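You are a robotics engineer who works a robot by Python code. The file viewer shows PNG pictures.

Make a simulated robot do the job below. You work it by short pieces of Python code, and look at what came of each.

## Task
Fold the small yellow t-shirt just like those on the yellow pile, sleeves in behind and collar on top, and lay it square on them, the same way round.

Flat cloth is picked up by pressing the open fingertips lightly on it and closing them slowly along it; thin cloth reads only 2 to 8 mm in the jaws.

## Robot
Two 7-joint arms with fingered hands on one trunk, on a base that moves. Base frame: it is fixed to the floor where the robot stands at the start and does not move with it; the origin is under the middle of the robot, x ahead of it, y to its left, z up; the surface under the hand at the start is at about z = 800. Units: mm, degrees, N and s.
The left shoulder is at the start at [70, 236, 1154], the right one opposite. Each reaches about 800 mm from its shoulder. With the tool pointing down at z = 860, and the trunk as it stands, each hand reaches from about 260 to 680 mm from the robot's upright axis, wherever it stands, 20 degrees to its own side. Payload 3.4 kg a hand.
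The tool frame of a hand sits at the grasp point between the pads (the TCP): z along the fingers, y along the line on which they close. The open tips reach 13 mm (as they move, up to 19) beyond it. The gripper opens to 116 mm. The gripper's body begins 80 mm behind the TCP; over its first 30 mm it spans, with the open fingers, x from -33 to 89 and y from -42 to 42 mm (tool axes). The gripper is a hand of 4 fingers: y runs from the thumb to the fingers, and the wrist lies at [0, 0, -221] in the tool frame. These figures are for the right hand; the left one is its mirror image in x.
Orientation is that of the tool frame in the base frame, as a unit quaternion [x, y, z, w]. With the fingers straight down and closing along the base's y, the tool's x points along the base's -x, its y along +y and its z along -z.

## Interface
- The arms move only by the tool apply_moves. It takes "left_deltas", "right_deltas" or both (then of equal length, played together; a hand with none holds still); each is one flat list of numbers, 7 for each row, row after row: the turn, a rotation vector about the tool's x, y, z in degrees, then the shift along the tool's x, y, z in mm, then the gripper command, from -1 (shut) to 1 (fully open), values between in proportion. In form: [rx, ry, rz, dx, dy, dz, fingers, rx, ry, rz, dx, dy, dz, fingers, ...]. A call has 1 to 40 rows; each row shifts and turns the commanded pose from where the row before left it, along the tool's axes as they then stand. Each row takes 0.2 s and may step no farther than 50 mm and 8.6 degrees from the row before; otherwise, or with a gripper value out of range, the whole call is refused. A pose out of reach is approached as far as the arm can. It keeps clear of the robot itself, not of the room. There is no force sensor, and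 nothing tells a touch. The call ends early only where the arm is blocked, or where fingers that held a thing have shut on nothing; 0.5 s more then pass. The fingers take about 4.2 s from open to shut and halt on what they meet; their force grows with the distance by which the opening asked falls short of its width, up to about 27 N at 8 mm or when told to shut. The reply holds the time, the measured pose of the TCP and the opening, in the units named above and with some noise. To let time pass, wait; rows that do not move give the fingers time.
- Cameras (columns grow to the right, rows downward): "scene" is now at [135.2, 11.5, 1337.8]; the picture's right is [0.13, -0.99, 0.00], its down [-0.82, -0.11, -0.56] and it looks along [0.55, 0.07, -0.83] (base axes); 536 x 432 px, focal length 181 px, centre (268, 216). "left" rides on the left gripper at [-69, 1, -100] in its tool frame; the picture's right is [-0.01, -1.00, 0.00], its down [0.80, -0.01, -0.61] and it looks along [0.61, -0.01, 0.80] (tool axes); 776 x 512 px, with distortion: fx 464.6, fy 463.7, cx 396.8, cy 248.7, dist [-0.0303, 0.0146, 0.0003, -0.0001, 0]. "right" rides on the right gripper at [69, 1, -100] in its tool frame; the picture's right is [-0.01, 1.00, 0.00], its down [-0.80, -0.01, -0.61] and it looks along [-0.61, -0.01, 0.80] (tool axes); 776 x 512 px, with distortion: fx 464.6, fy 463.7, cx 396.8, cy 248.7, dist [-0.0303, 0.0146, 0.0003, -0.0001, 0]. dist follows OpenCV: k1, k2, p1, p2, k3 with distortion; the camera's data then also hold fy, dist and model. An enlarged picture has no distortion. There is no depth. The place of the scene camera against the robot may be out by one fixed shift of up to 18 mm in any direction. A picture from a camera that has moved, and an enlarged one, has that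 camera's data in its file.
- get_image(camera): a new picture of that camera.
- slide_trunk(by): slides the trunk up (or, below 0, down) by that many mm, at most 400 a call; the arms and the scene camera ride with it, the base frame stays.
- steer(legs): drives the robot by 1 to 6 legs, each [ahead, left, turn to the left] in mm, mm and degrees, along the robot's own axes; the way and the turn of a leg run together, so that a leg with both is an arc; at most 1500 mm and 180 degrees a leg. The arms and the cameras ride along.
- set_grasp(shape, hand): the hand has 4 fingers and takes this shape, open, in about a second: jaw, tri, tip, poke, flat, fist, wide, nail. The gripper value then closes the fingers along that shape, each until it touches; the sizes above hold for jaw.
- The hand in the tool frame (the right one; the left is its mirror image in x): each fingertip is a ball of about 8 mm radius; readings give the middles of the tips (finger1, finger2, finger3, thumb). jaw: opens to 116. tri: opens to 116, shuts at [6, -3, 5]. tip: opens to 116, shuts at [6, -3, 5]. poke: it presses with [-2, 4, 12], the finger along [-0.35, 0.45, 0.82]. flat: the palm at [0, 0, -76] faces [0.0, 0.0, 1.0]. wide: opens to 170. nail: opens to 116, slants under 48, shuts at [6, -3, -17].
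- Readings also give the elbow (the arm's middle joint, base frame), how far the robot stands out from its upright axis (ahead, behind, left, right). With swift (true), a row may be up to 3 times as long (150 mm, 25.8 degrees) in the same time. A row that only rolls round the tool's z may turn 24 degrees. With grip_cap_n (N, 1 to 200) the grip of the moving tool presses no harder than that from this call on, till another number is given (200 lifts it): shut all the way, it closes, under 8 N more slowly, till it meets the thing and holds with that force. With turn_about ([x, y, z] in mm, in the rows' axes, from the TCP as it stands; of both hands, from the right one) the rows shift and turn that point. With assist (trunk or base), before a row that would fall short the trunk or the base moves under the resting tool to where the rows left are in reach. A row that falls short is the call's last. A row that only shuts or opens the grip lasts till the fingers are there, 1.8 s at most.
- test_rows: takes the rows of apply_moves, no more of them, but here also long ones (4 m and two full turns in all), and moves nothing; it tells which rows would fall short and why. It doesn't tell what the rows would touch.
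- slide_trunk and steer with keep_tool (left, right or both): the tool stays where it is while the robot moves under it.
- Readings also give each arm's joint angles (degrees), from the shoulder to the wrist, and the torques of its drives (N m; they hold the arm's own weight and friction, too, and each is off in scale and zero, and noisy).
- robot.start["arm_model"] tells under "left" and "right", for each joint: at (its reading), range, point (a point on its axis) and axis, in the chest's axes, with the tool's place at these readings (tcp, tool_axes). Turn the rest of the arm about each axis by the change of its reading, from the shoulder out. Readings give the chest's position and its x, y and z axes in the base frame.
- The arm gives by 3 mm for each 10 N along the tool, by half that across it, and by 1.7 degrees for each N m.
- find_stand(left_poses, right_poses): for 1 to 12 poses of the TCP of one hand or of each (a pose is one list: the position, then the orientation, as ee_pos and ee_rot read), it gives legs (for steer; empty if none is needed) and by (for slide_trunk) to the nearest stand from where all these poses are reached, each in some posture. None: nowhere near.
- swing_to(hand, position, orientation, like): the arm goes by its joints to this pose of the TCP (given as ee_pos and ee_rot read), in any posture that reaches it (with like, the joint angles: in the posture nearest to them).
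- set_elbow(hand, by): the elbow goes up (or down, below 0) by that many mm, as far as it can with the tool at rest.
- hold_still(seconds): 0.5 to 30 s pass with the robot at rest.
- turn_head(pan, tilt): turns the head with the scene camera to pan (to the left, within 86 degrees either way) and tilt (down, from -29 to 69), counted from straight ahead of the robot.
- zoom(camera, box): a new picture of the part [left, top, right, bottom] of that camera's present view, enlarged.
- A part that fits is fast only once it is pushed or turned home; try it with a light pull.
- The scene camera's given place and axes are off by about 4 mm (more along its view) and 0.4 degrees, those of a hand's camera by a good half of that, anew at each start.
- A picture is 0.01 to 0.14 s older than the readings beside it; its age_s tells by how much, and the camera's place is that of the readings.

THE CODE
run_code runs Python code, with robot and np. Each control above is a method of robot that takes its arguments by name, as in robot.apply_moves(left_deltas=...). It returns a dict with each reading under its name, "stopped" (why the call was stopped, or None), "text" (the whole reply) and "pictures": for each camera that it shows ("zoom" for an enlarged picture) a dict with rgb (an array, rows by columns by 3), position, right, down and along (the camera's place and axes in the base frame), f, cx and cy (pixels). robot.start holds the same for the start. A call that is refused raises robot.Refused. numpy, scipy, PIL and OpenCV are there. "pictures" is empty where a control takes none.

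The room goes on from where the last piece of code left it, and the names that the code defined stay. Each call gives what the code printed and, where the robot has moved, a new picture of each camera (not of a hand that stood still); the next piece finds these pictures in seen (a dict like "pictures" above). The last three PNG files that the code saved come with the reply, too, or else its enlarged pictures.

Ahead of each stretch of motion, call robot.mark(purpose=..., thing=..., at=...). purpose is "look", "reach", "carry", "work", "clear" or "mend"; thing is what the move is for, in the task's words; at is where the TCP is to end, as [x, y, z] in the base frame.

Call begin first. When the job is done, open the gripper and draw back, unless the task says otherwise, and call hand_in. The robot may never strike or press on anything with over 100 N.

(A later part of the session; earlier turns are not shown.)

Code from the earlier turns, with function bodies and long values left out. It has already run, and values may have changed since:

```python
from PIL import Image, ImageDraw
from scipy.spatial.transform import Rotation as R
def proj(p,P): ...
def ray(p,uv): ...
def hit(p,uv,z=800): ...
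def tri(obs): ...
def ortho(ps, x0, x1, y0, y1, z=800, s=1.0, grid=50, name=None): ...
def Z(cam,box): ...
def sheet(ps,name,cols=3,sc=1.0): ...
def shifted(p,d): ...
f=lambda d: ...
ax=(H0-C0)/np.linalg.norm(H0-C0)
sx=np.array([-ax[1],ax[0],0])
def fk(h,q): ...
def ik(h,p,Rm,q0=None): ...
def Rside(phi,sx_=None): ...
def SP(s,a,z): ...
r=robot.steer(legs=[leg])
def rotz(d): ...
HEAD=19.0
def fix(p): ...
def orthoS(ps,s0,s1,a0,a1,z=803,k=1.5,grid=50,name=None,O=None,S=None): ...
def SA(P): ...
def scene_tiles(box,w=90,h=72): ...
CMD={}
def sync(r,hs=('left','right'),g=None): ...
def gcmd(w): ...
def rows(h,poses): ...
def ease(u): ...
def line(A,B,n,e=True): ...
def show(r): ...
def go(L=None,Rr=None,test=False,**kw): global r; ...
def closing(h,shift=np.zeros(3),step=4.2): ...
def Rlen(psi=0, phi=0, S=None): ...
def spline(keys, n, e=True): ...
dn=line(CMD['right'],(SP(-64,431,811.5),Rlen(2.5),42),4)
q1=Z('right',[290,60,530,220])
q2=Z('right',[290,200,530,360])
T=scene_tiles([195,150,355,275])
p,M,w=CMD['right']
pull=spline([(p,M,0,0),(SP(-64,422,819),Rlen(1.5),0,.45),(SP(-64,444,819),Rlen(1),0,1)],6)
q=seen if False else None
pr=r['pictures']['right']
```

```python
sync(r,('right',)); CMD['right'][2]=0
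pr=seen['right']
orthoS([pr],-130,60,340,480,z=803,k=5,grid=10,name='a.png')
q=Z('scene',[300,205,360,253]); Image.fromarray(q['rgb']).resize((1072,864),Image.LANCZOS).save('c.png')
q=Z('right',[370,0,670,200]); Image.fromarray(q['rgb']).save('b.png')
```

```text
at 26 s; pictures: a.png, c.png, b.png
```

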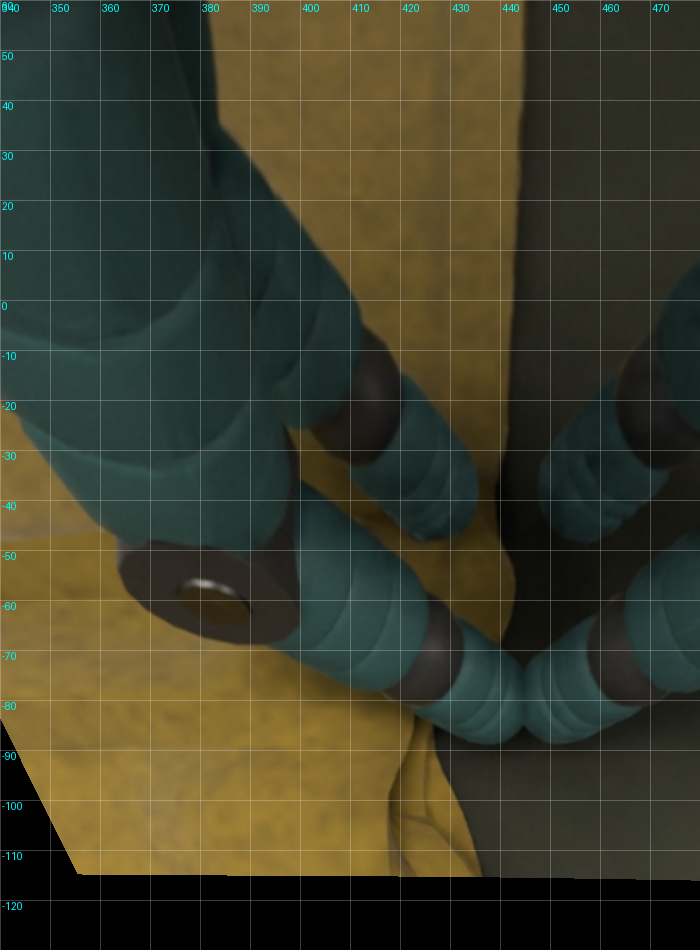

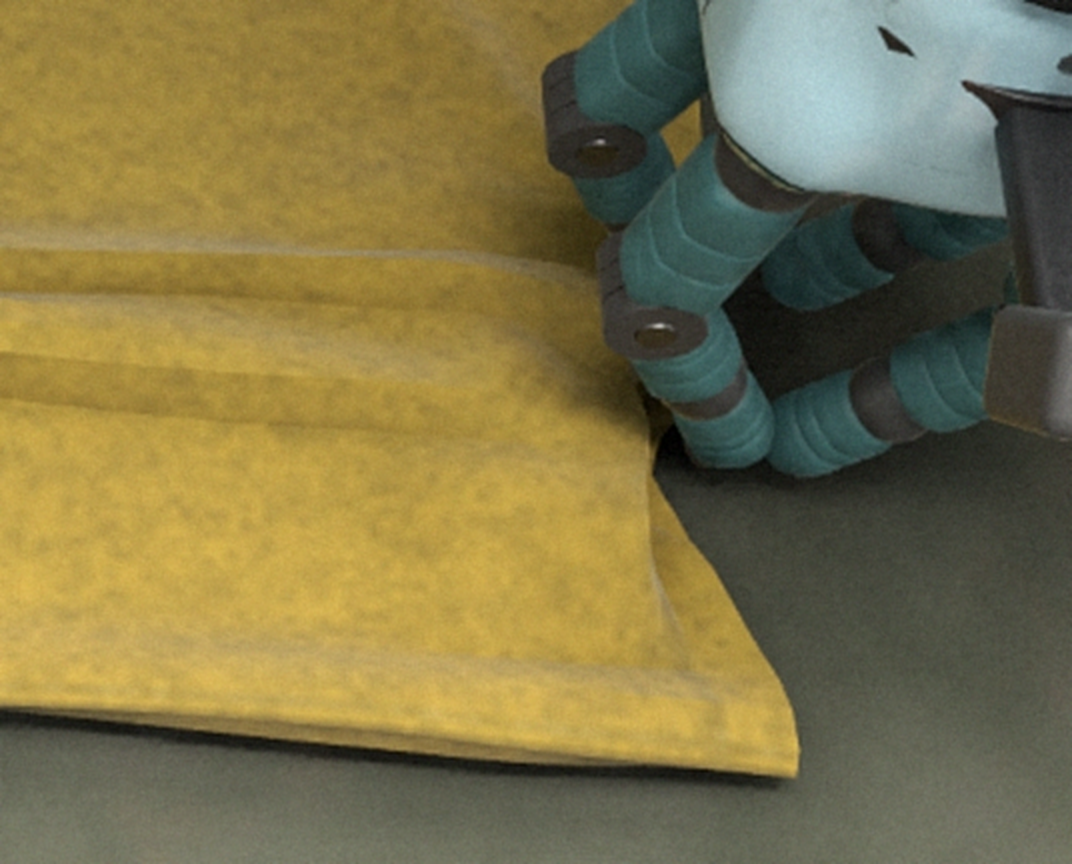

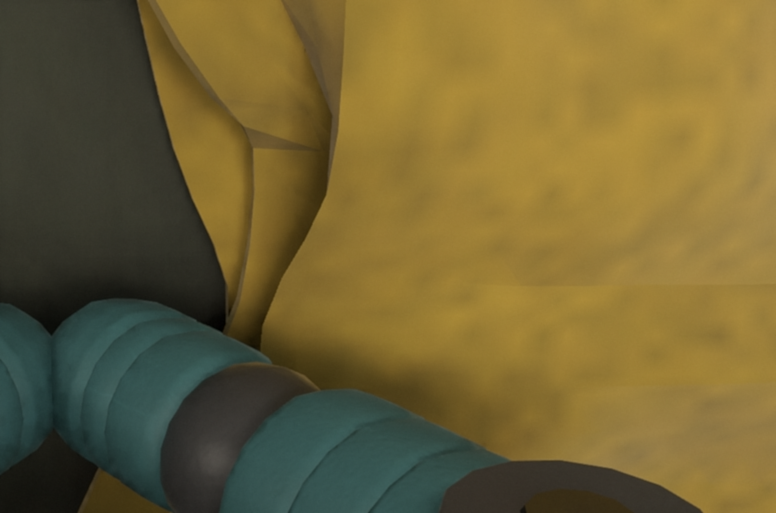

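```python
robot.mark(purpose='mend',thing='small yellow t-shirt, pinch both layers of the hem at the near fold line',at=list(SP(-65,400,811)))
p,M,w=CMD['right']
path=spline([(p,M,0,0),(SP(-65,441,829),Rlen(0.8),6,.2),(SP(-65,420,829),Rlen(0.8),42,.7),(SP(-65,420,811.3),Rlen(0.8),42,1)],14,e=False)
print(np.array([x[2] for x in path]))
path=[(P,M_,(w_ if w_>=4 else 4.5)) for P,M_,w_ in path]
go(None,path)
q=robot.get_image(camera='right')['pictures']['right']; Image.fromarray(q['rgb']).save('a.png')
```

```text
[ 1.6  3.9  6.6 11.2 17.4 24.4 31.2 37.1 40.9 42.  42.  42.  42.  42. ]
stopped None t 29.3
left SA [-90.   69.  814.3] err [-1.   1.   1.3] rot [ 0.  -0.2  0.1] w 13.1
   tips [[-19.7, 6.8, 0.6], [19.4, 7.4, 2.2], [19.1, -8.1, 2.2], [-19.5, -11.0, 2.1]] tipz [805.8 804.  804.1 804.3]
   q [100.3, 37.9, -124.0, 99.8, -86.3, 61.6, 58.7] tau [9.46, -1.4, 4.17, -0.65, 0.12, -0.09, 0.01]
right SA [-65.1 419.4 814.4] err [-0.1 -0.6  3.1] rot [-0.1 -0.3  0. ] w 40.6
   tips [[18.6, 29.0, 4.8], [-19.4, 28.7, 5.1], [-19.6, -29.2, 4.8], [18.3, -28.7, 4.4]] tipz [802.  801.8 801.2 801.5]
   q [83.5, 41.4, -101.9, 93.2, 84.2, -73.1, -37.1] tau [8.45, 0.23, 3.91, 0.13, -0.03, -0.3, -0.11]
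at 29 s; pictures: scene, right, a.png
```

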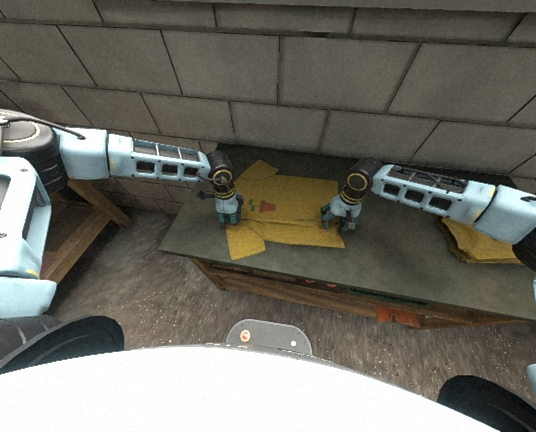

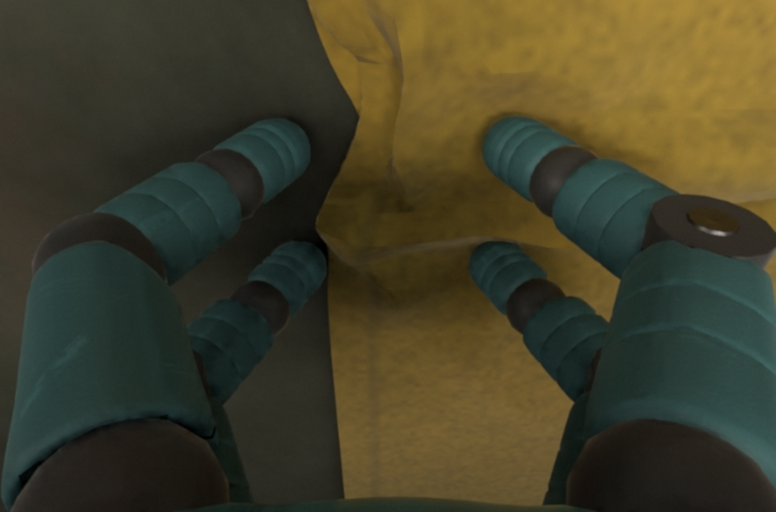

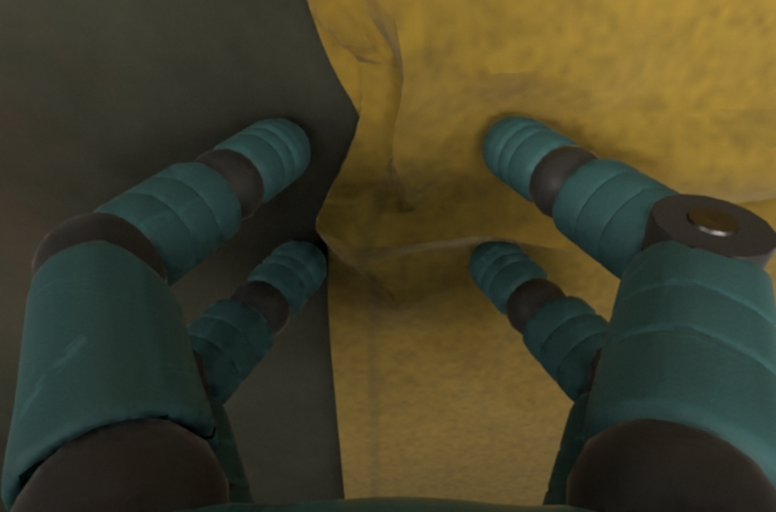

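```python
robot.mark(purpose='work',thing='small yellow t-shirt, pinch both layers of the hem at the near fold line',at=list(SP(-65,402,811)))
go(None,closing('right',shift=-ax*18))
q1=Z('right',[290,20,560,200]); q2=Z('right',[270,200,540,380]); sheet([q1,q2],'a.png',2)
q=Z('scene',[295,205,355,253]); Image.fromarray(q['rgb']).resize((1072,864),Image.LANCZOS).save('c.png')
```

```text
stopped None t 31.7
left SA [-89.7  69.2 814.1] err [-0.7  1.2  1.1] rot [-0.1 -0.2  0.1] w 13.1
   tips [[-19.7, 6.8, 0.6], [19.4, 7.4, 2.2], [19.1, -8.1, 2.2], [-19.5, -11.0, 2.1]] tipz [805.6 803.9 803.8 804. ]
   q [100.3, 38.0, -124.0, 99.8, -86.3, 61.7, 58.7] tau [9.87, -0.71, 4.26, -0.42, 0.08, -0.12, 0.05]
right SA [-65.1 402.1 812.6] err [-0.1  0.1  1.3] rot [ 0.2 -0.3  0. ] w 11.0
   tips [[18.5, 3.2, -0.4], [-19.7, 7.2, 1.9], [-19.8, -8.8, 2.4], [17.5, -6.8, 1.3]] tipz [804.9 802.9 802.2 803.1]
   q [83.0, 38.6, -101.6, 92.3, 83.7, -73.6, -35.0] tau [10.41, -1.04, 5.6, 0.87, 0.24, 0.09, -0.01]
at 32 s; pictures: scene, right, a.png, c.png
```

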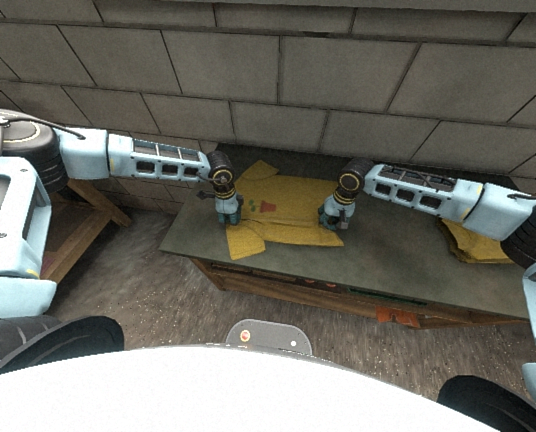

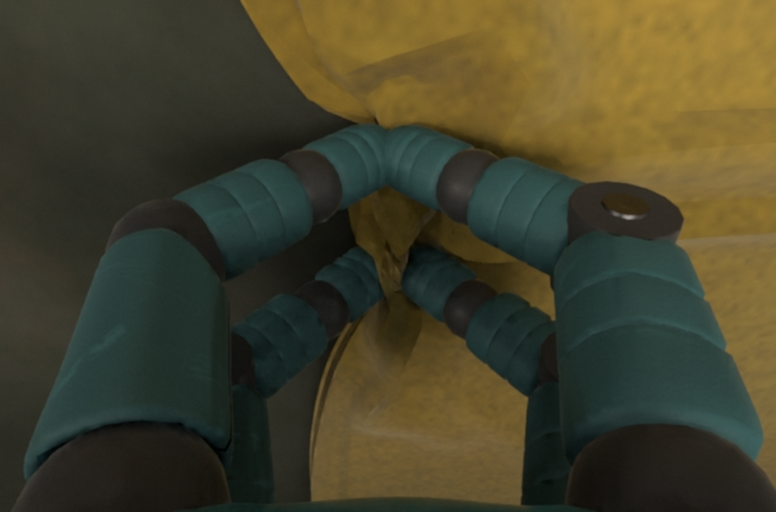

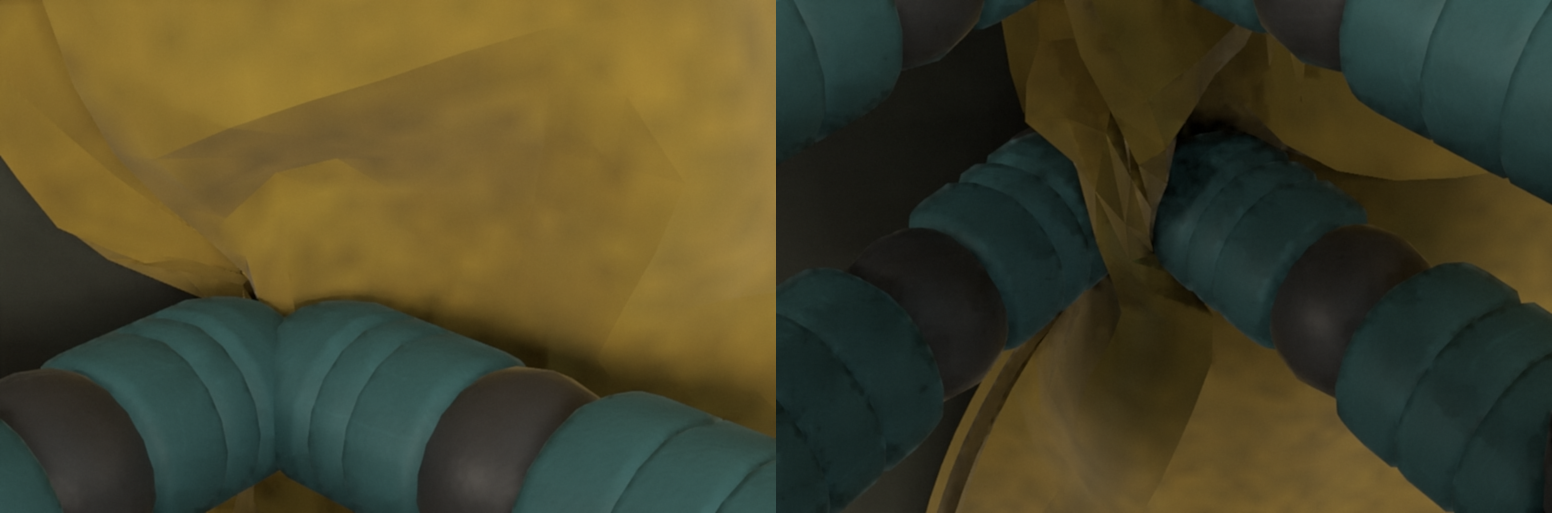

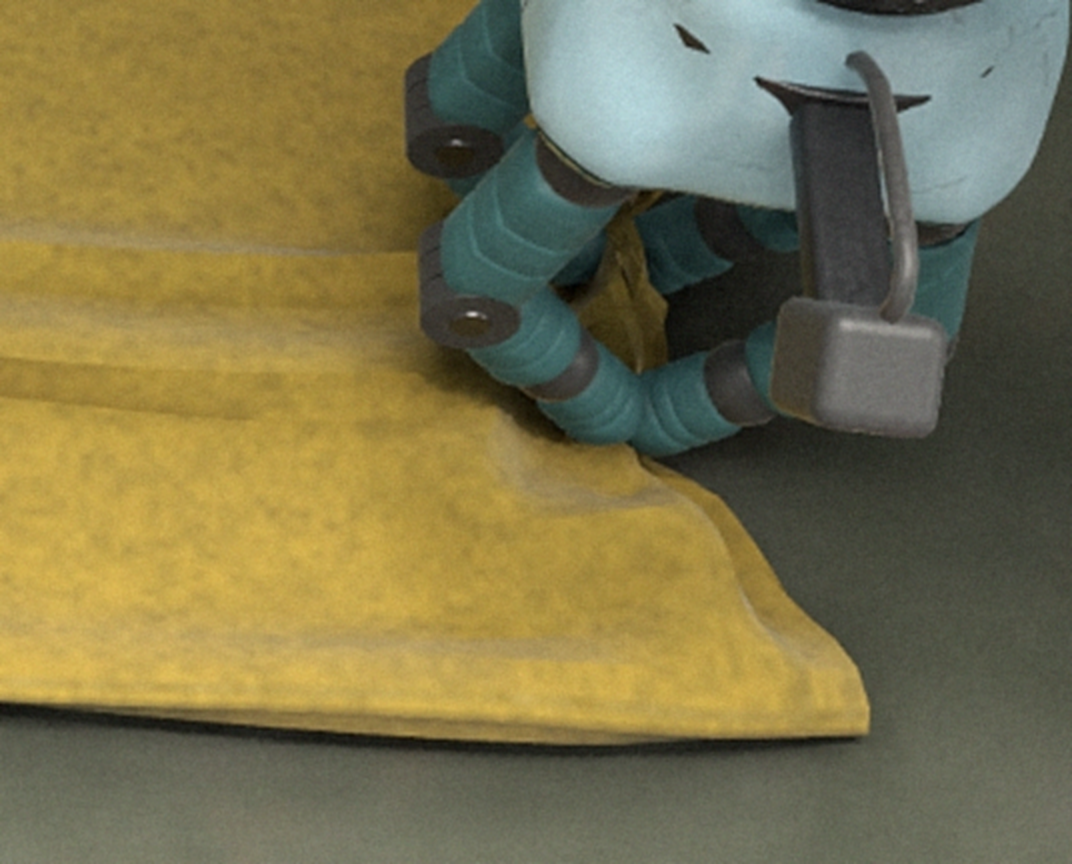

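```python
robot.mark(purpose='work',thing='small yellow t-shirt, lift the near fold line',at=list(SP(-55,404,852)))
L=line(CMD['left'],(SP(-80,67,846),Rside(0),0),5); Rr=line(CMD['right'],(SP(-55,404,852),Rlen(0.8),0),5)
go(L,Rr)
q=Z('scene',[200,180,360,280]); Image.fromarray(q['rgb']).resize((1072,864),Image.LANCZOS).save('b.png')
q=Z('scene',[290,195,355,247]); Image.fromarray(q['rgb']).resize((1072,864),Image.LANCZOS).save('c.png')
```

```text
stopped None t 33.3
left SA [-80.6  67.8 847.2] err [-0.6  0.8  1.2] rot [-0.1 -0.2  0.1] w 13.1
   tips [[-19.7, 6.8, 0.6], [19.4, 7.4, 2.2], [19.1, -8.1, 2.2], [-19.5, -11.0, 2.1]] tipz [838.7 837.  836.9 837.1]
   q [103.3, 38.9, -121.9, 99.7, -83.3, 65.6, 56.7] tau [10.53, -0.93, 4.79, -0.68, 0.11, -0.08, 0.01]
right SA [-54.8 403.9 852.1] err [ 0.2 -0.1  0.1] rot [ 0.1 -0.2  0. ] w 11.0
   tips [[18.5, 3.2, -0.4], [-19.7, 7.2, 1.9], [-18.3, -8.0, 1.9], [17.5, -6.8, 1.3]] tipz [844.5 842.4 842.2 842.7]
   q [87.1, 39.0, -100.1, 92.2, 87.3, -77.4, -36.5] tau [12.09, -0.82, 6.11, -0.28, 0.01, -0.21, -0.03]
at 33 s; pictures: scene, right, left, b.png, c.png
```

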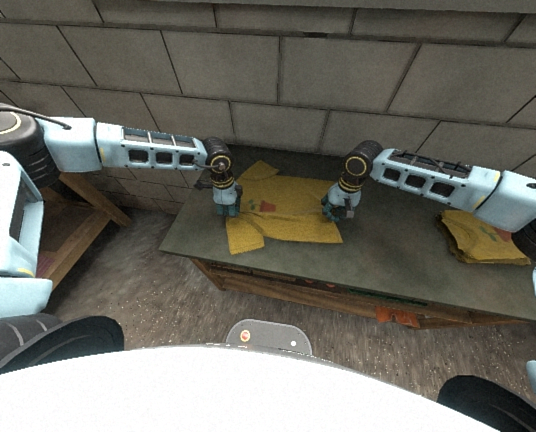

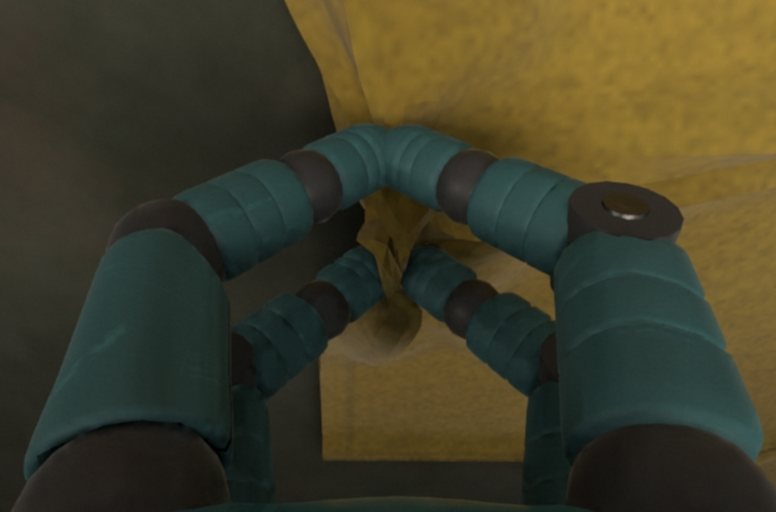

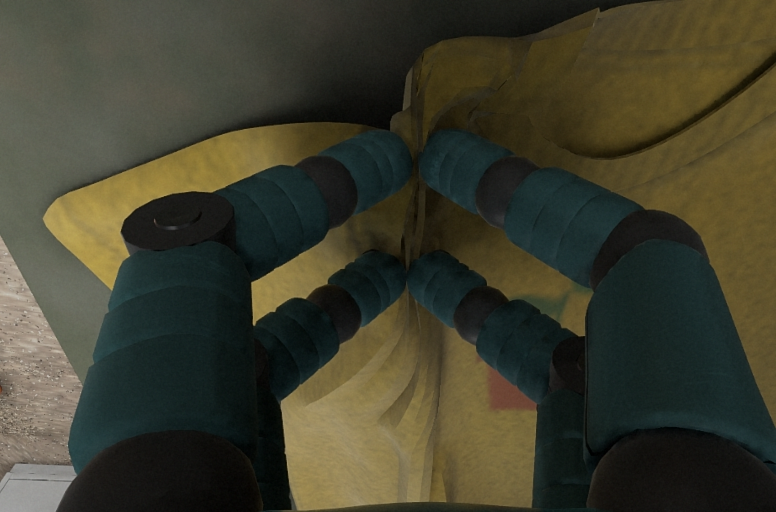

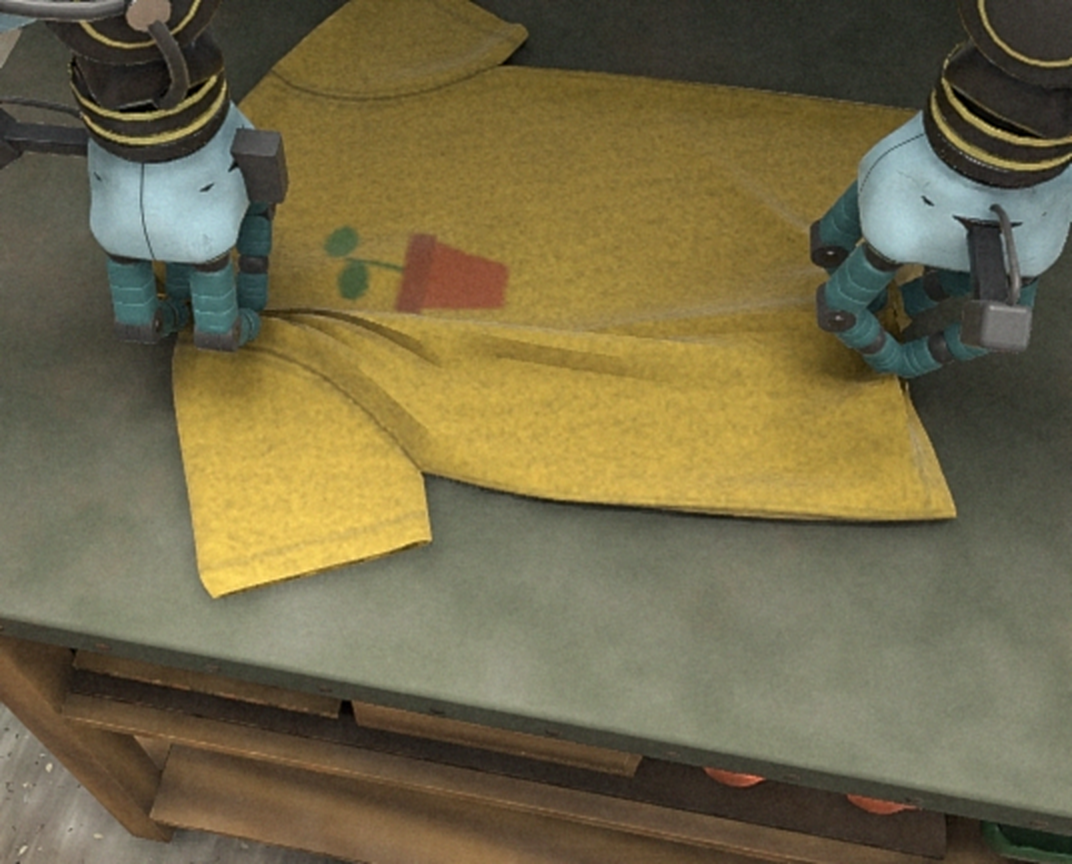

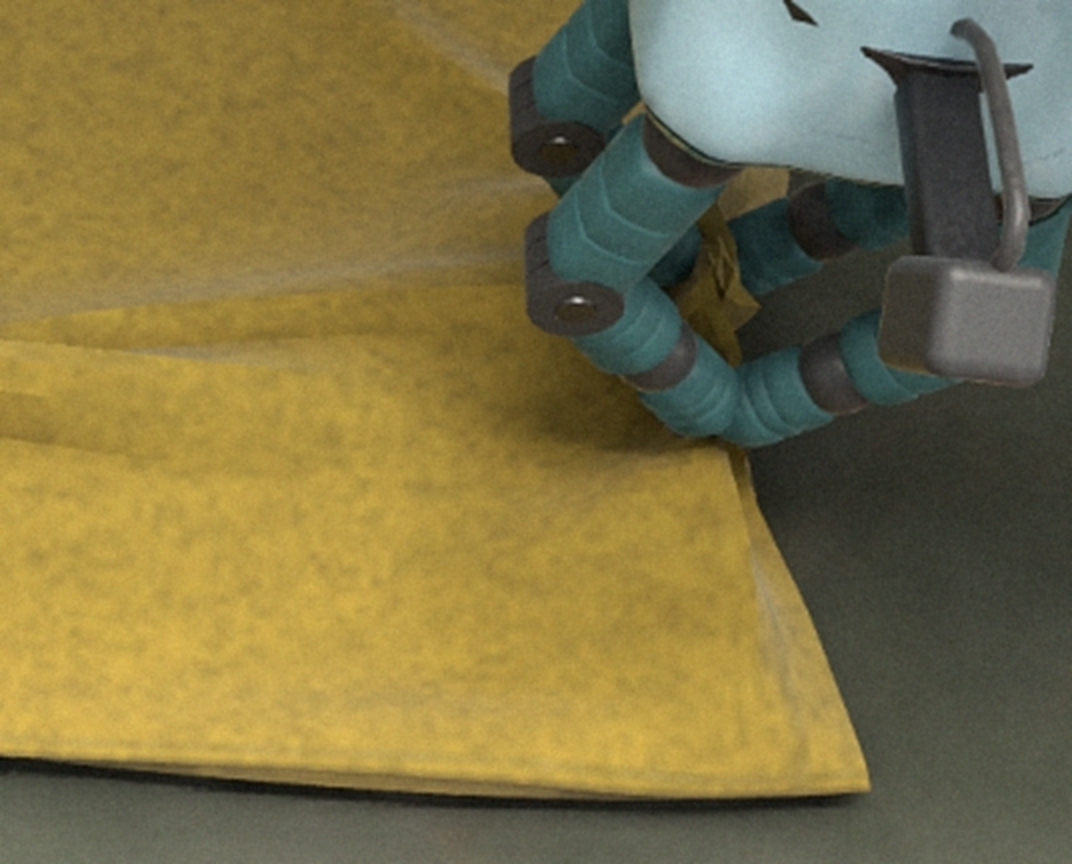

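```python
robot.mark(purpose='work',thing='small yellow t-shirt, lift the near fold line till the sleeve hangs',at=list(SP(-14,406,985)))
L=line(CMD['left'],(SP(0,66,977),Rside(0),0),12); Rr=line(CMD['right'],(SP(-14,406,985),Rlen(0.8),0),12)
go(L,Rr)
q=Z('scene',[195,135,365,270]); Image.fromarray(q['rgb']).resize((1072,864),Image.LANCZOS).save('b.png')
```

```text
stopped stopped in row 9 (right hand): the held thing left the tool; the commanded pose is now the measured one t 35.5
left SA [-20.1  68.5 945.1] err [-20.1   2.5 -31.9] rot [-0.1 -0.2  0.1] w 13.1
   tips [[-19.7, 6.8, 0.6], [19.4, 7.4, 2.2], [19.1, -8.1, 2.2], [-19.5, -11.0, 2.1]] tipz [936.6 934.9 934.8 935. ]
   q [108.5, 33.9, -114.1, 84.1, -73.3, 78.8, 45.6] tau [12.03, -1.58, 4.85, -1.63, 0.0, -0.1, 0.04]
right SA [-23.9 405.3 951.8] err [ -9.9  -0.7 -33.2] rot [ 0.1 -0.2  0. ] w 0.0
   tips [[19.0, 7.1, 5.8], [-18.6, 10.0, 4.2], [-19.4, -11.1, 3.7], [17.4, -6.1, 5.8]] tipz [938.  939.8 940.1 937.9]
   q [96.5, 36.1, -95.4, 84.9, 95.5, -88.1, -41.6] tau [12.98, -0.9, 5.95, -0.68, 0.09, -0.22, 0.0]
at 36 s; pictures: scene, right, left, b.png
```

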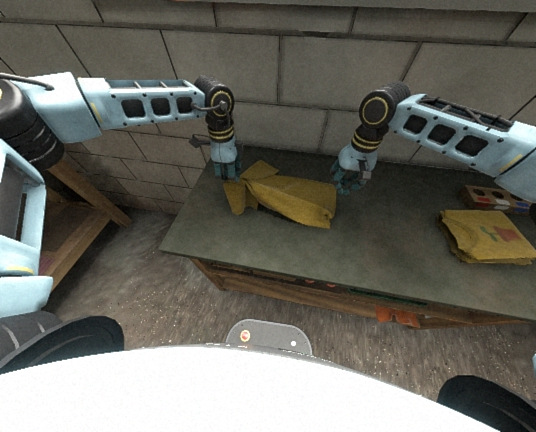

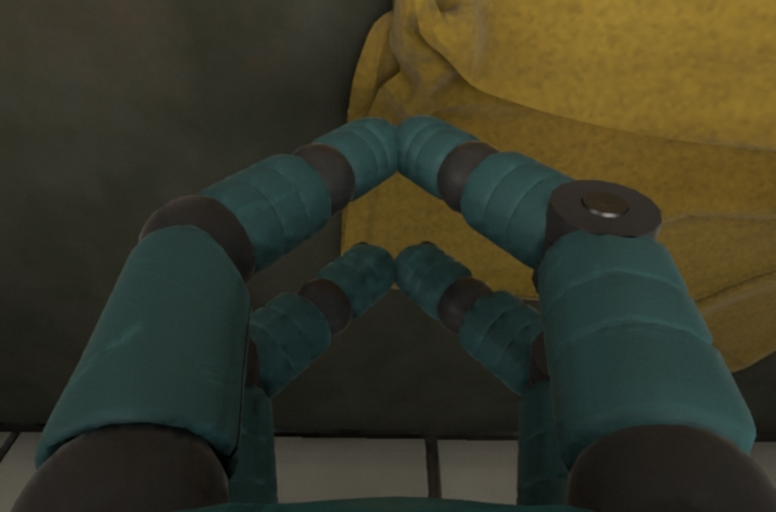

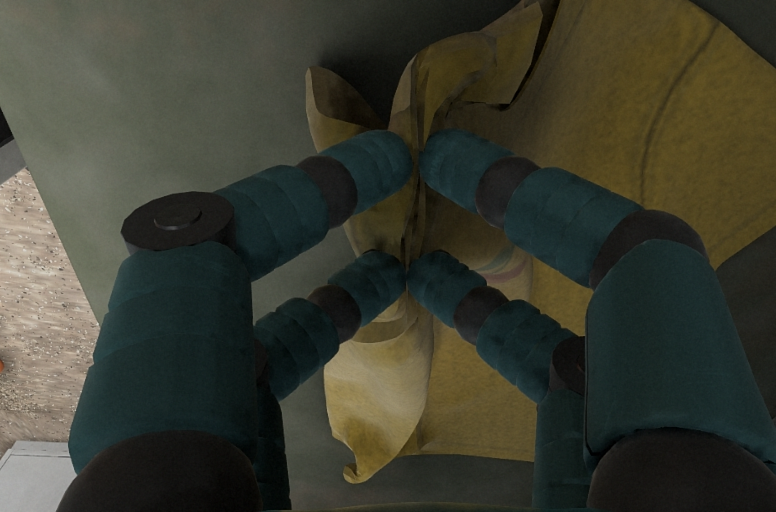

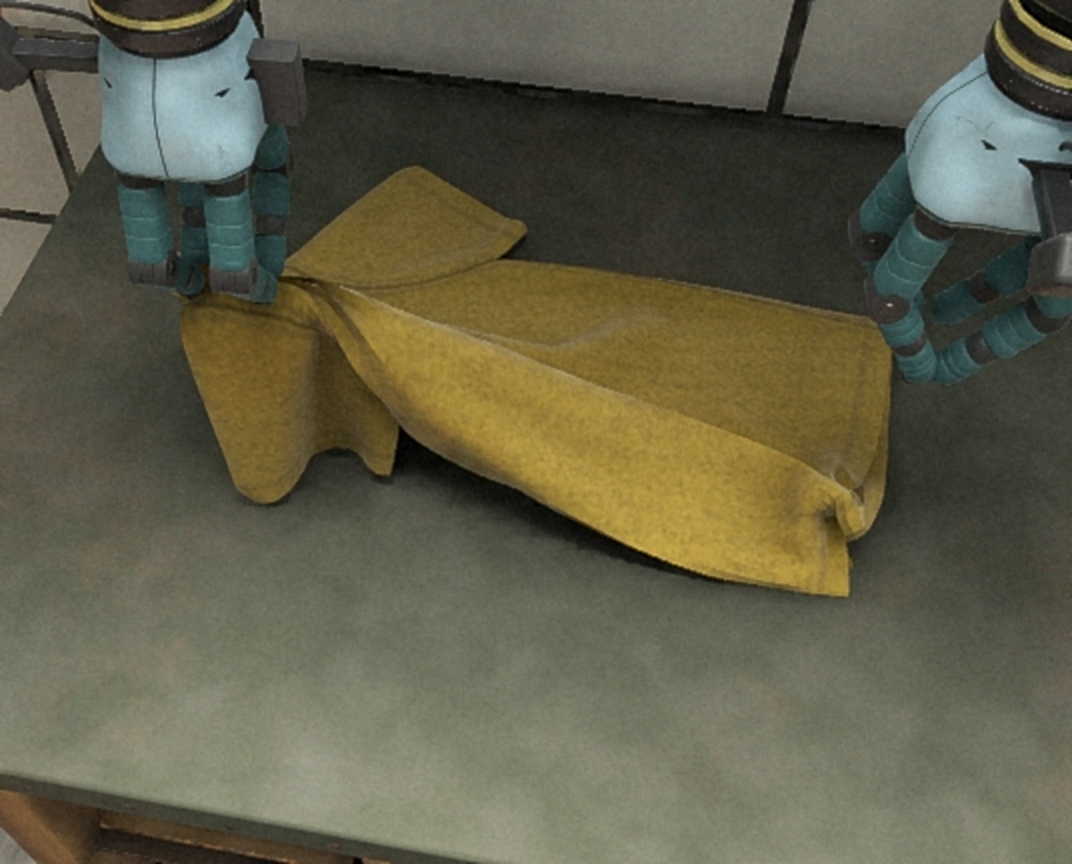

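```python
sync(r); CMD['left'][2]=0; CMD['right'][2]=0
CMD['left'][1]=Rside(0); CMD['right'][1]=Rlen(0.8)
S3=dict(seen)
q1=Z('left',[300,370,480,490]); q2=Z('right',[330,0,570,160]); q3=Z('scene',[295,190,350,234]); q4=Z('left',[290,0,650,240])
sheet([q1,q2,q3,q4],'a.png',2)
T=scene_tiles([195,150,355,275]); orthoS(T,-300,300,-100,500,name='b.png')
```

```text
at 38 s; pictures: a.png, b.png
```

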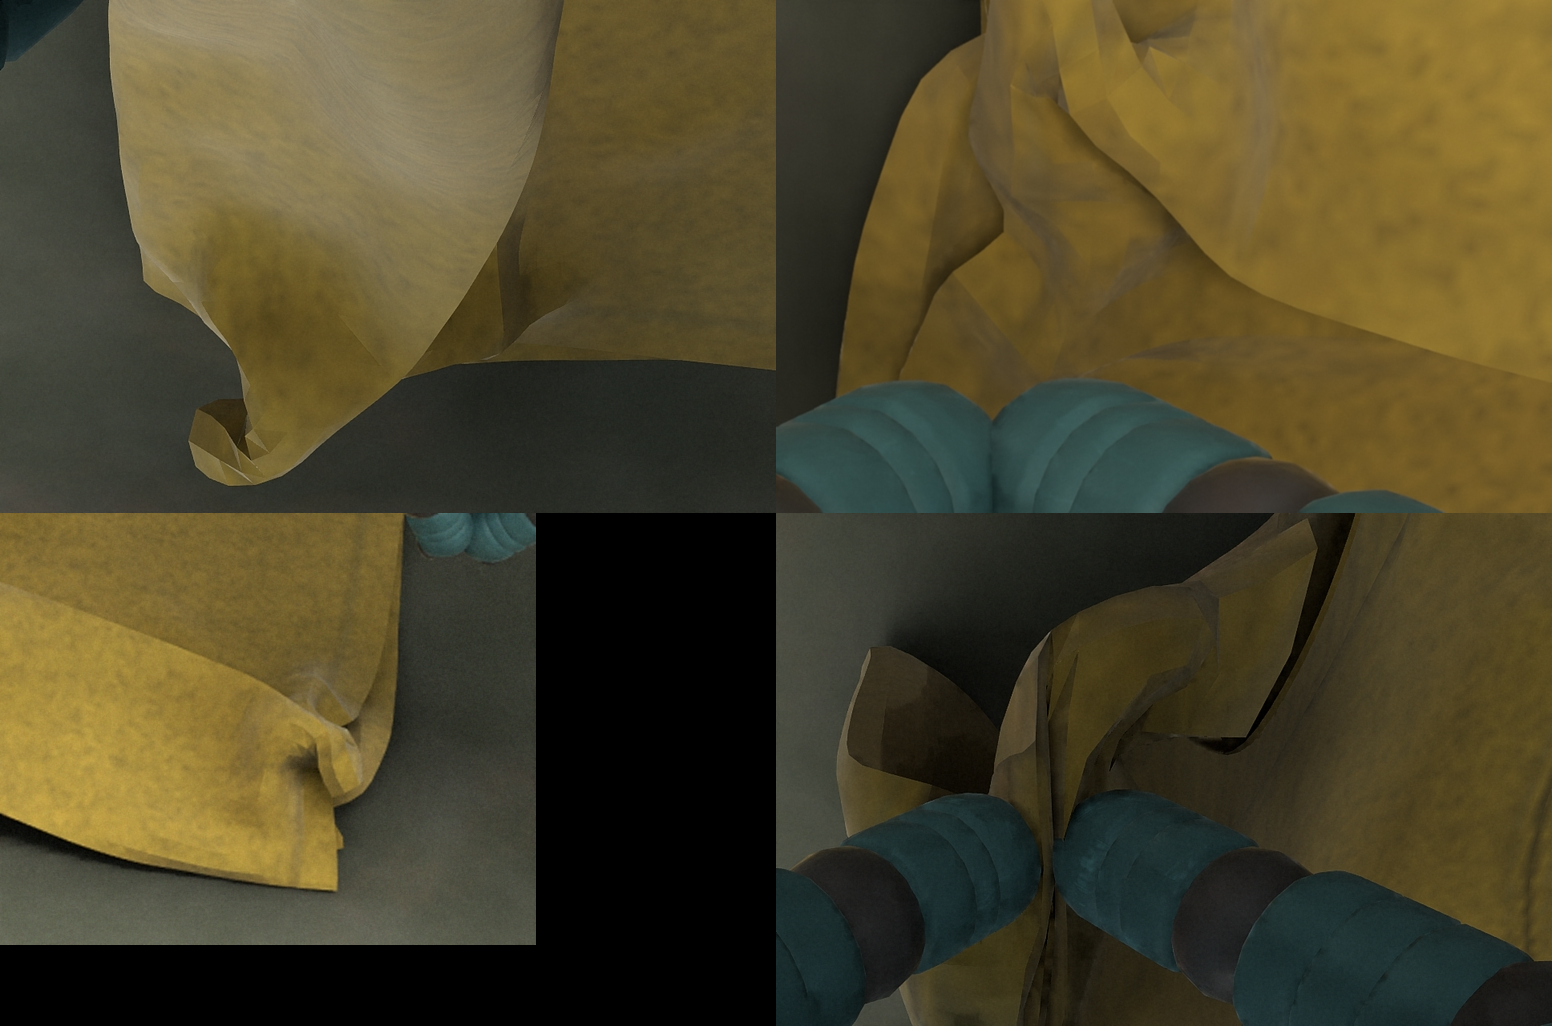

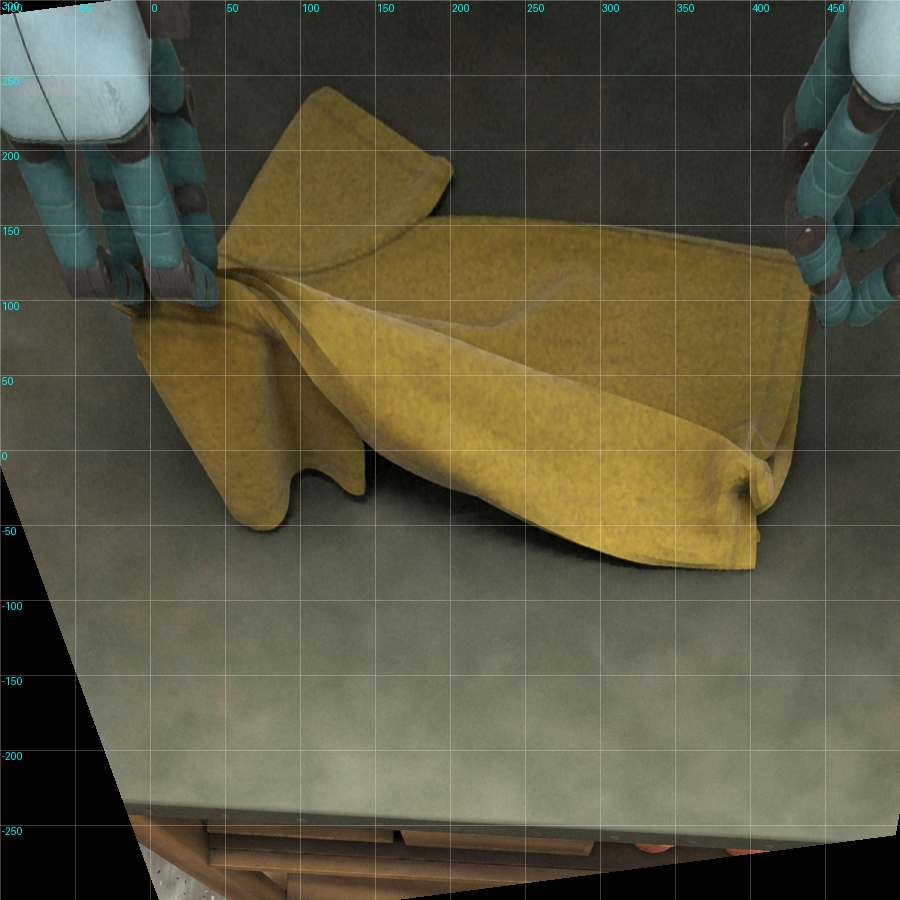

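```python
robot.mark(purpose='mend',thing='small yellow t-shirt, grip the standing ridge at the hem',at=list(SP(-30,455,895)))
Rr=line(CMD['right'],(SP(-30,455,895),Rside(0),76),15,e=False)
Rr=[(a_[0],a_[1],b_[2]) for a_,b_ in zip(line(CMD['right'],Rr[-1],15),Rr)]
print(np.abs(np.array(rows('right',Rr)).reshape(-1,7)).max(0))
go(None,Rr)
q=Z('right',[250,120,550,320]); Image.fromarray(q['rgb']).save('a.png')
```

```text
[0.1 0.1 9.  4.2 4.1 5.6 0.9]
Traceback (most recent call last):
  File "code27", line 6, in <module>
    go(None,Rr)
    ~~^^^^^^^^^
  File "code11", line 34, in go
    r=robot.apply_moves(**a,**kw)
Refused: row 7 steps farther than a row can; nothing moved
at 38 s; pictures: scene
```

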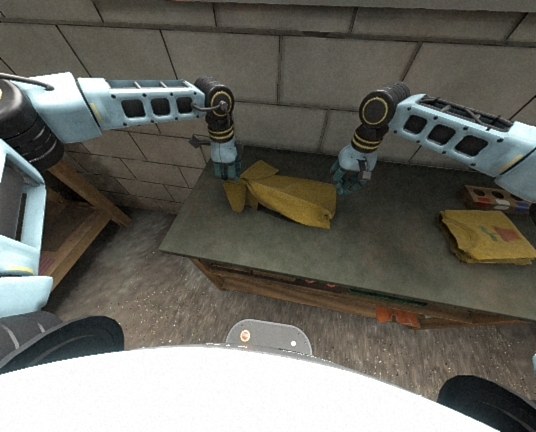

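```python
def line2(A,B,n):
    e=line(A,B,n); l=line(A,B,n,e=False)
    return [(x[0],x[1],y[2]) for x,y in zip(e,l)]
Rr=line2(CMD['right'],(SP(-30,455,895),Rside(0),76),17)
go(None,Rr)
q=Z('right',[250,120,550,320]); Image.fromarray(q['rgb']).save('a.png'); qR=q
```

```text
stopped None t 41.3
left SA [-20.1  68.5 944.9] err [ 0.   0.  -0.2] rot [-0.1 -0.3  0.1] w 13.1
   tips [[-19.7, 6.8, 0.6], [19.4, 7.4, 2.2], [19.1, -8.1, 2.2], [-19.5, -11.0, 2.1]] tipz [936.4 934.6 934.6 934.9]
   q [108.4, 33.9, -114.1, 84.2, -73.4, 78.6, 45.6] tau [11.57, -1.34, 4.87, -1.57, 0.09, -0.13, 0.04]
right SA [-29.8 455.2 895. ] err [0.2 0.2 0. ] rot [ 0.  -0.2  0.1] w 75.0
   tips [[18.8, 46.5, 5.0], [-19.2, 46.2, 4.8], [-18.7, -46.0, 5.0], [18.5, -45.7, 4.2]] tipz [881.9 882.2 882.1 882.8]
   q [90.5, 43.3, -97.1, 87.7, 90.6, -83.1, -135.9] tau [11.83, -0.98, 6.13, -0.36, 0.07, -0.21, -0.07]
at 41 s; pictures: scene, right, a.png
```

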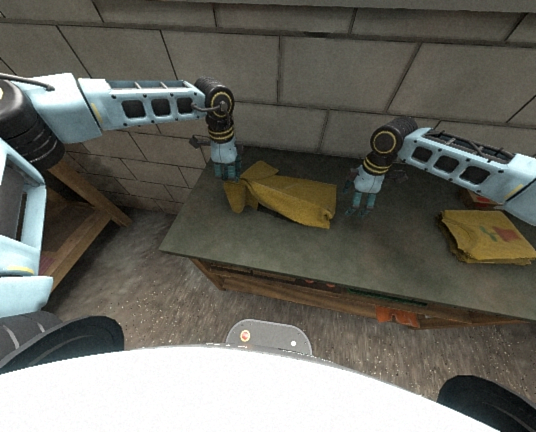

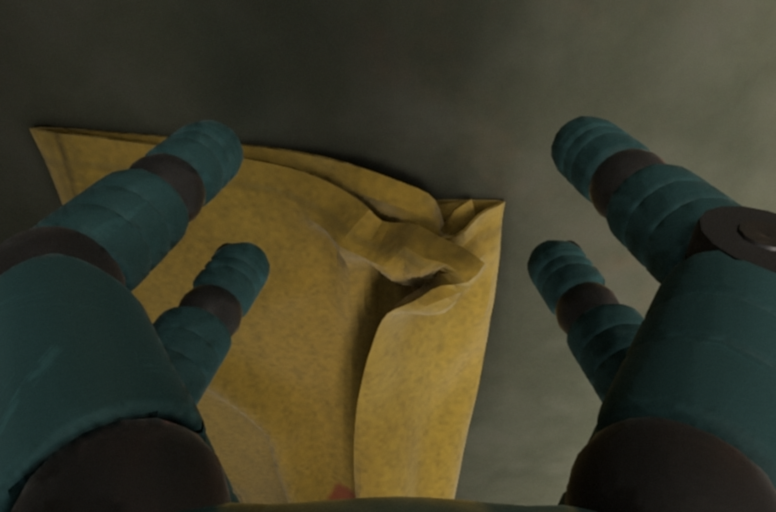

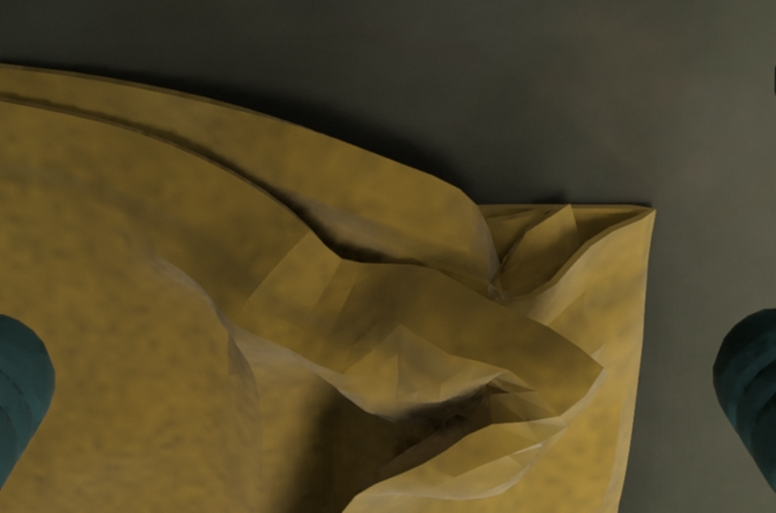

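```python
q1=Z('scene',[130,0,330,100]); q2=Z('scene',[330,0,530,100]); sheet([q1,q2],'a.png',2)
print(r['robot x, y, heading'],SA(np.array(r['chest position'])))
def Rroll(rho,tau,psi=0):
    # tool x (for rho=0) toward the hem end of the start (right); rho: turn about the vertical (ccw), tau>0: fingers point away from the robot; psi>0: fingers point left
    return R.from_rotvec(sx*np.radians(psi)).as_matrix()@R.from_rotvec(ax*np.radians(tau)).as_matrix()@rotz(rho)@Rside(0)
HS=np.degrees(np.arctan2(sx[1],sx[0]))
def ikw(h,P,M,base,q0=None):
    # base=(s,a,heading relative to the shirt axes, chest z)
    B=rotz(HS+base[2]); O=SP(base[0],base[1],base[3])+B@np.array([3.4,0,0])
    return ik(h,B.T@(P-O),B.T@M,q0)
qL=r['left_joint angles']; qR=r['right_joint angles']
for base in ((-558,240,25,1154),(-558,210,25,1154),(-558,210,15,1154),(-558,130,0,1154)):
    print(base)
    q0=qL
    for s,a,z,rho,tau in ((-150,68,835,0,20),(-165,110,1000,-90,30),(-165,150,1200,-180,30),(-160,330,1000,-180,25),(-155,420,900,-180,20)):
        q0,e,el=ikw('left',SP(s,a,z),Rroll(rho,tau),base,q0); print('  L',q0,round(e,1),el)
    q0=[90,40,-97,80,90,-83,60]
    for s,a,z,rho,tau in ((5,68,813,180,0),(-35,110,1000,200,-5),(-45,150,1150,270,-5),(-35,150,1200,360,-5),(-25,330,1000,360,-5),(-20,420,900,360,-5)):
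        q0,e,el=ikw('right',SP(s,a,z),Rroll(rho,tau),base,q0); print('  R',q0,round(e,1),el)
```

```text
[80.6, -133.0, 19.0] [-553.1  240.7 1155.1]
(-558, 240, 25, 1154)
  L [  94.6   17.4 -114.6  106.7 -113.2   59.1   73.4] 0.0 [335.4 292.6  11. ]
  L [ 116.9   17.9 -104.4  119.8 -100.8   65.8   -8.2] 0.0 [309.2 293.1 116.4]
  L [ 126.1   10.7  -79.8   97.1  -79.6   88.4 -113.9] 0.0 [284.7 258.6 166.4]
  L [ 104.9  -21.   -90.    86.8 -100.8   80.4  -95.1] 19.2 [303.3 110.7  63.9]
  L [  71.5  -21.   -90.    86.  -128.2   81.5 -100. ] 94.0 [299.2 110.8 -76.9]
  R [ 80.3   9.3 -97.9  49.1  88.9 -76.7  65.6] 0.0 [ 336.7 -252.6  -49.4]
  R [ 96.8  24.2 -88.6  73.5  99.8 -97.3  55.2] 0.0 [ 325.8 -322.7   32.7]
  R [ 111.5   25.6  -83.5   69.   108.6 -113.   -16. ] 0.0 [ 306.  -329.3   98.9]
  R [ 124.1   19.1  -98.5   55.   120.2 -113.  -115.1] 0.0 [ 290.3 -299.6  147.2]
  R [ 115.2   64.7 -109.1  102.7  105.6  -94.1 -118.4] 0.0 [ 198.4 -472.3   52.2]
  R [ 108.3   79.5 -116.2  105.6   94.9  -84.6 -130.2] 0.0 [ 142.  -500.8   11.8]
(-558, 210, 25, 1154)
  L [  94.2   12.2 -113.9  104.9 -112.9   60.4   76.7] 0.0 [339.6 267.5   9.8]
  L [ 116.3   12.1 -102.6  117.1 -100.6   67.4   -5.1] 0.0 [314.1 265.2 116.5]
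  L [ 125.9    5.1  -78.3   93.6  -80.7   89.5 -111.6] 0.0 [285.3 231.6 167. ]
  L [ 105.3  -21.   -90.    87.7 -100.8   77.9  -94.1] 42.9 [302.8 110.7  65.7]
  L [  69.5  -21.   -90.    86.7 -130.3   79.8  -99.8] 117.6 [296.3 110.8 -85. ]
  R [ 80.9  17.1 -98.4  59.4  88.1 -76.2  68.2] 0.0 [ 332.4 -289.9  -46.1]
  R [ 97.1  30.6 -88.8  80.2 100.2 -97.2  55.5] 0.0 [ 314.5 -351.3   32.4]
  R [ 112.5   31.8  -84.4   75.1  110.2 -113.   -15.9] 0.0 [ 293.8 -356.6   98.2]
  R [ 125.3   25.7  -98.6   62.2  120.5 -113.  -114.3] 0.0 [ 279.8 -329.8  146.9]
  R [ 116.3   69.9 -109.5  104.4  104.2  -95.8 -121.5] 0.0 [ 177.7 -484.3   44.7]
  R [ 109.3   84.1 -116.5  105.4   93.6  -86.1 -134.5] 0.0 [ 121.5 -506.1    5.8]
(-558, 210, 15, 1154)
  L [  94.4   25.5 -115.   115.  -117.9   63.6   83.9] 0.0 [324.7 329.9   8.7]
  L [ 117.3   23.3 -104.4  126.1 -102.1   71.6    1.4] 0.0 [302.5 318.4 115. ]
  L [ 126.7   15.5  -79.7  102.   -79.8   93.  -105. ] 0.0 [280.6 281.4 167. ]
  L [ 103.4  -21.   -90.    83.  -101.9   86.   -89.8] 3.2 [304.8 110.7  57.9]
  L [  75.5  -21.   -90.    81.  -124.7   82.9  -94.2] 77.6 [304.  110.8 -60.4]
  R [ 78.9  -7.5 -97.5  30.7  89.6 -77.6  54. ] 0.0 [ 328.5 -172.6  -54.3]
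  R [ 96.6  11.7 -88.1  63.4  99.1 -97.8  47.6] 0.0 [ 338.3 -264.2   33.1]
  R [ 111.2   13.4  -82.9   58.5  107.1 -113.   -24.6] 0.0 [ 319.2 -272.6  102.8]
  R [ 124.     4.9 -102.2   40.6  123.7 -113.  -126.2] 0.1 [ 297.5 -232.1  149.5]
  R [ 116.2   50.1 -113.4   93.4  110.4  -89.5 -125.8] 0.0 [ 246.8 -429.8   76.6]
  R [ 109.3   62.9 -120.5   95.9  101.1  -79.8 -136. ] 0.0 [ 209.7 -468.9   35.1]
(-558, 130, 0, 1154)
  L [  93.6   28.6 -115.1  121.3 -120.8   71.1  101.2] 0.0 [319.4 343.7   5.1]
  L [ 116.    22.6 -102.1  128.2 -101.3   81.6   16.8] 0.0 [305.6 314.7 110.9]
  L [126.2  14.4 -78.7 102.  -81.1 101.2 -90.9] 0.0 [282.1 276.4 166.2]
  L [ 101.1  -21.   -90.    75.5 -103.7   90.9  -83.7] 4.7 [307.  110.7  48.2]
  L [  79.   -21.   -90.    71.8 -121.5   82.7  -87.5] 77.5 [307.3 110.8 -45.6]
  R [ 76.2 -21.  -90.6  17.9  81.8 -78.4  39.8] 7.8 [ 304.8 -111.8  -57.8]
  R [  93.2   -0.5  -81.3   53.3   91.6 -101.9   34.7] 0.0 [ 339.2 -205.7   20.4]
  R [ 112.5    0.8  -84.5   45.5  106.8 -113.   -40.5] 0.0 [ 318.3 -212.1  108.2]
  R [ 127.7  -16.2 -143.6   18.4  162.  -113.  -151. ] 4.3 [ 284.4 -144.   140.3]
  R [ 130.    21.1 -145.    76.8  140.4  -74.4 -152.9] 0.0 [ 281.4 -319.7  150.5]
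  R [ 117.9   33.  -145.    75.6  128.2  -67.2 -159. ] 0.0 [ 288.1 -371.9   91.3]
at 41 s; pictures: a.png
```

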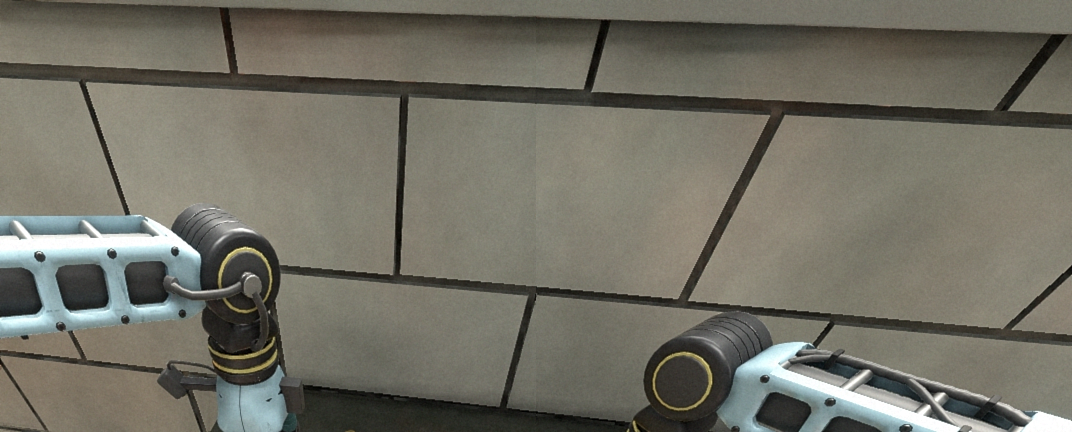

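```python
def base_now():
    x,y,h=r['robot x, y, heading']; return np.array([x,y,0.]),h
def steer_to(s,a,hd,keep=None):
    global r,HEAD
    P,h=base_now(); d=rotz(-h)@(SP(s,a,0)-P); th=HS+hd-h
    half=np.radians(th)/2; k=half/np.sin(half) if abs(half)>1e-6 else 1
    l=rotz(-th/2)@d*k
    kw={'keep_tool':keep} if keep else {}
    r=robot.steer(legs=[[float(l[0]),float(l[1]),float(th)]],**kw)
    HEAD=r['robot x, y, heading'][2]; P,h=base_now(); print('base',SA(P),h-HS)
    show(r); sync(r); return r
robot.mark(purpose='reach',thing='small yellow t-shirt, far shoulder',at=list(SP(5,68,813)))
steer_to(-558,215,18,keep='both')
r=robot.turn_head(pan=-10,tilt=38); print(r['stopped'])
```

```text
base [-557.4  211.8    0. ] 17.92916042792878
stopped None t 44.7
left SA [-19.6  69.7 945. ] err [ 0.5  1.1 -0.1] rot [-0.2 -0.   0.1] w 13.1
   tips [[-19.7, 6.8, 0.6], [19.4, 7.4, 2.2], [19.1, -8.1, 2.2], [-19.5, -11.0, 2.1]] tipz [936.4 934.8 934.8 934.9]
   q [99.6, -4.4, -106.7, 48.2, -71.2, 83.7, 31.9] tau [13.14, 0.9, 3.33, -1.42, 0.07, -0.22, 0.07]
right SA [-30.  456.5 894.5] err [-0.   1.5 -0.5] rot [0.3 0.2 0.2] w 75.0
   tips [[18.8, 46.5, 5.0], [-19.2, 46.2, 4.8], [-18.7, -46.0, 5.0], [18.5, -45.7, 4.2]] tipz [881.3 881.4 881.7 882.6]
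   q [88.6, 81.1, -95.0, 108.1, 87.2, -83.8, -134.6] tau [7.25, -0.72, 5.93, 0.3, -0.05, -0.23, -0.02]
None
at 46 s; pictures: scene
```

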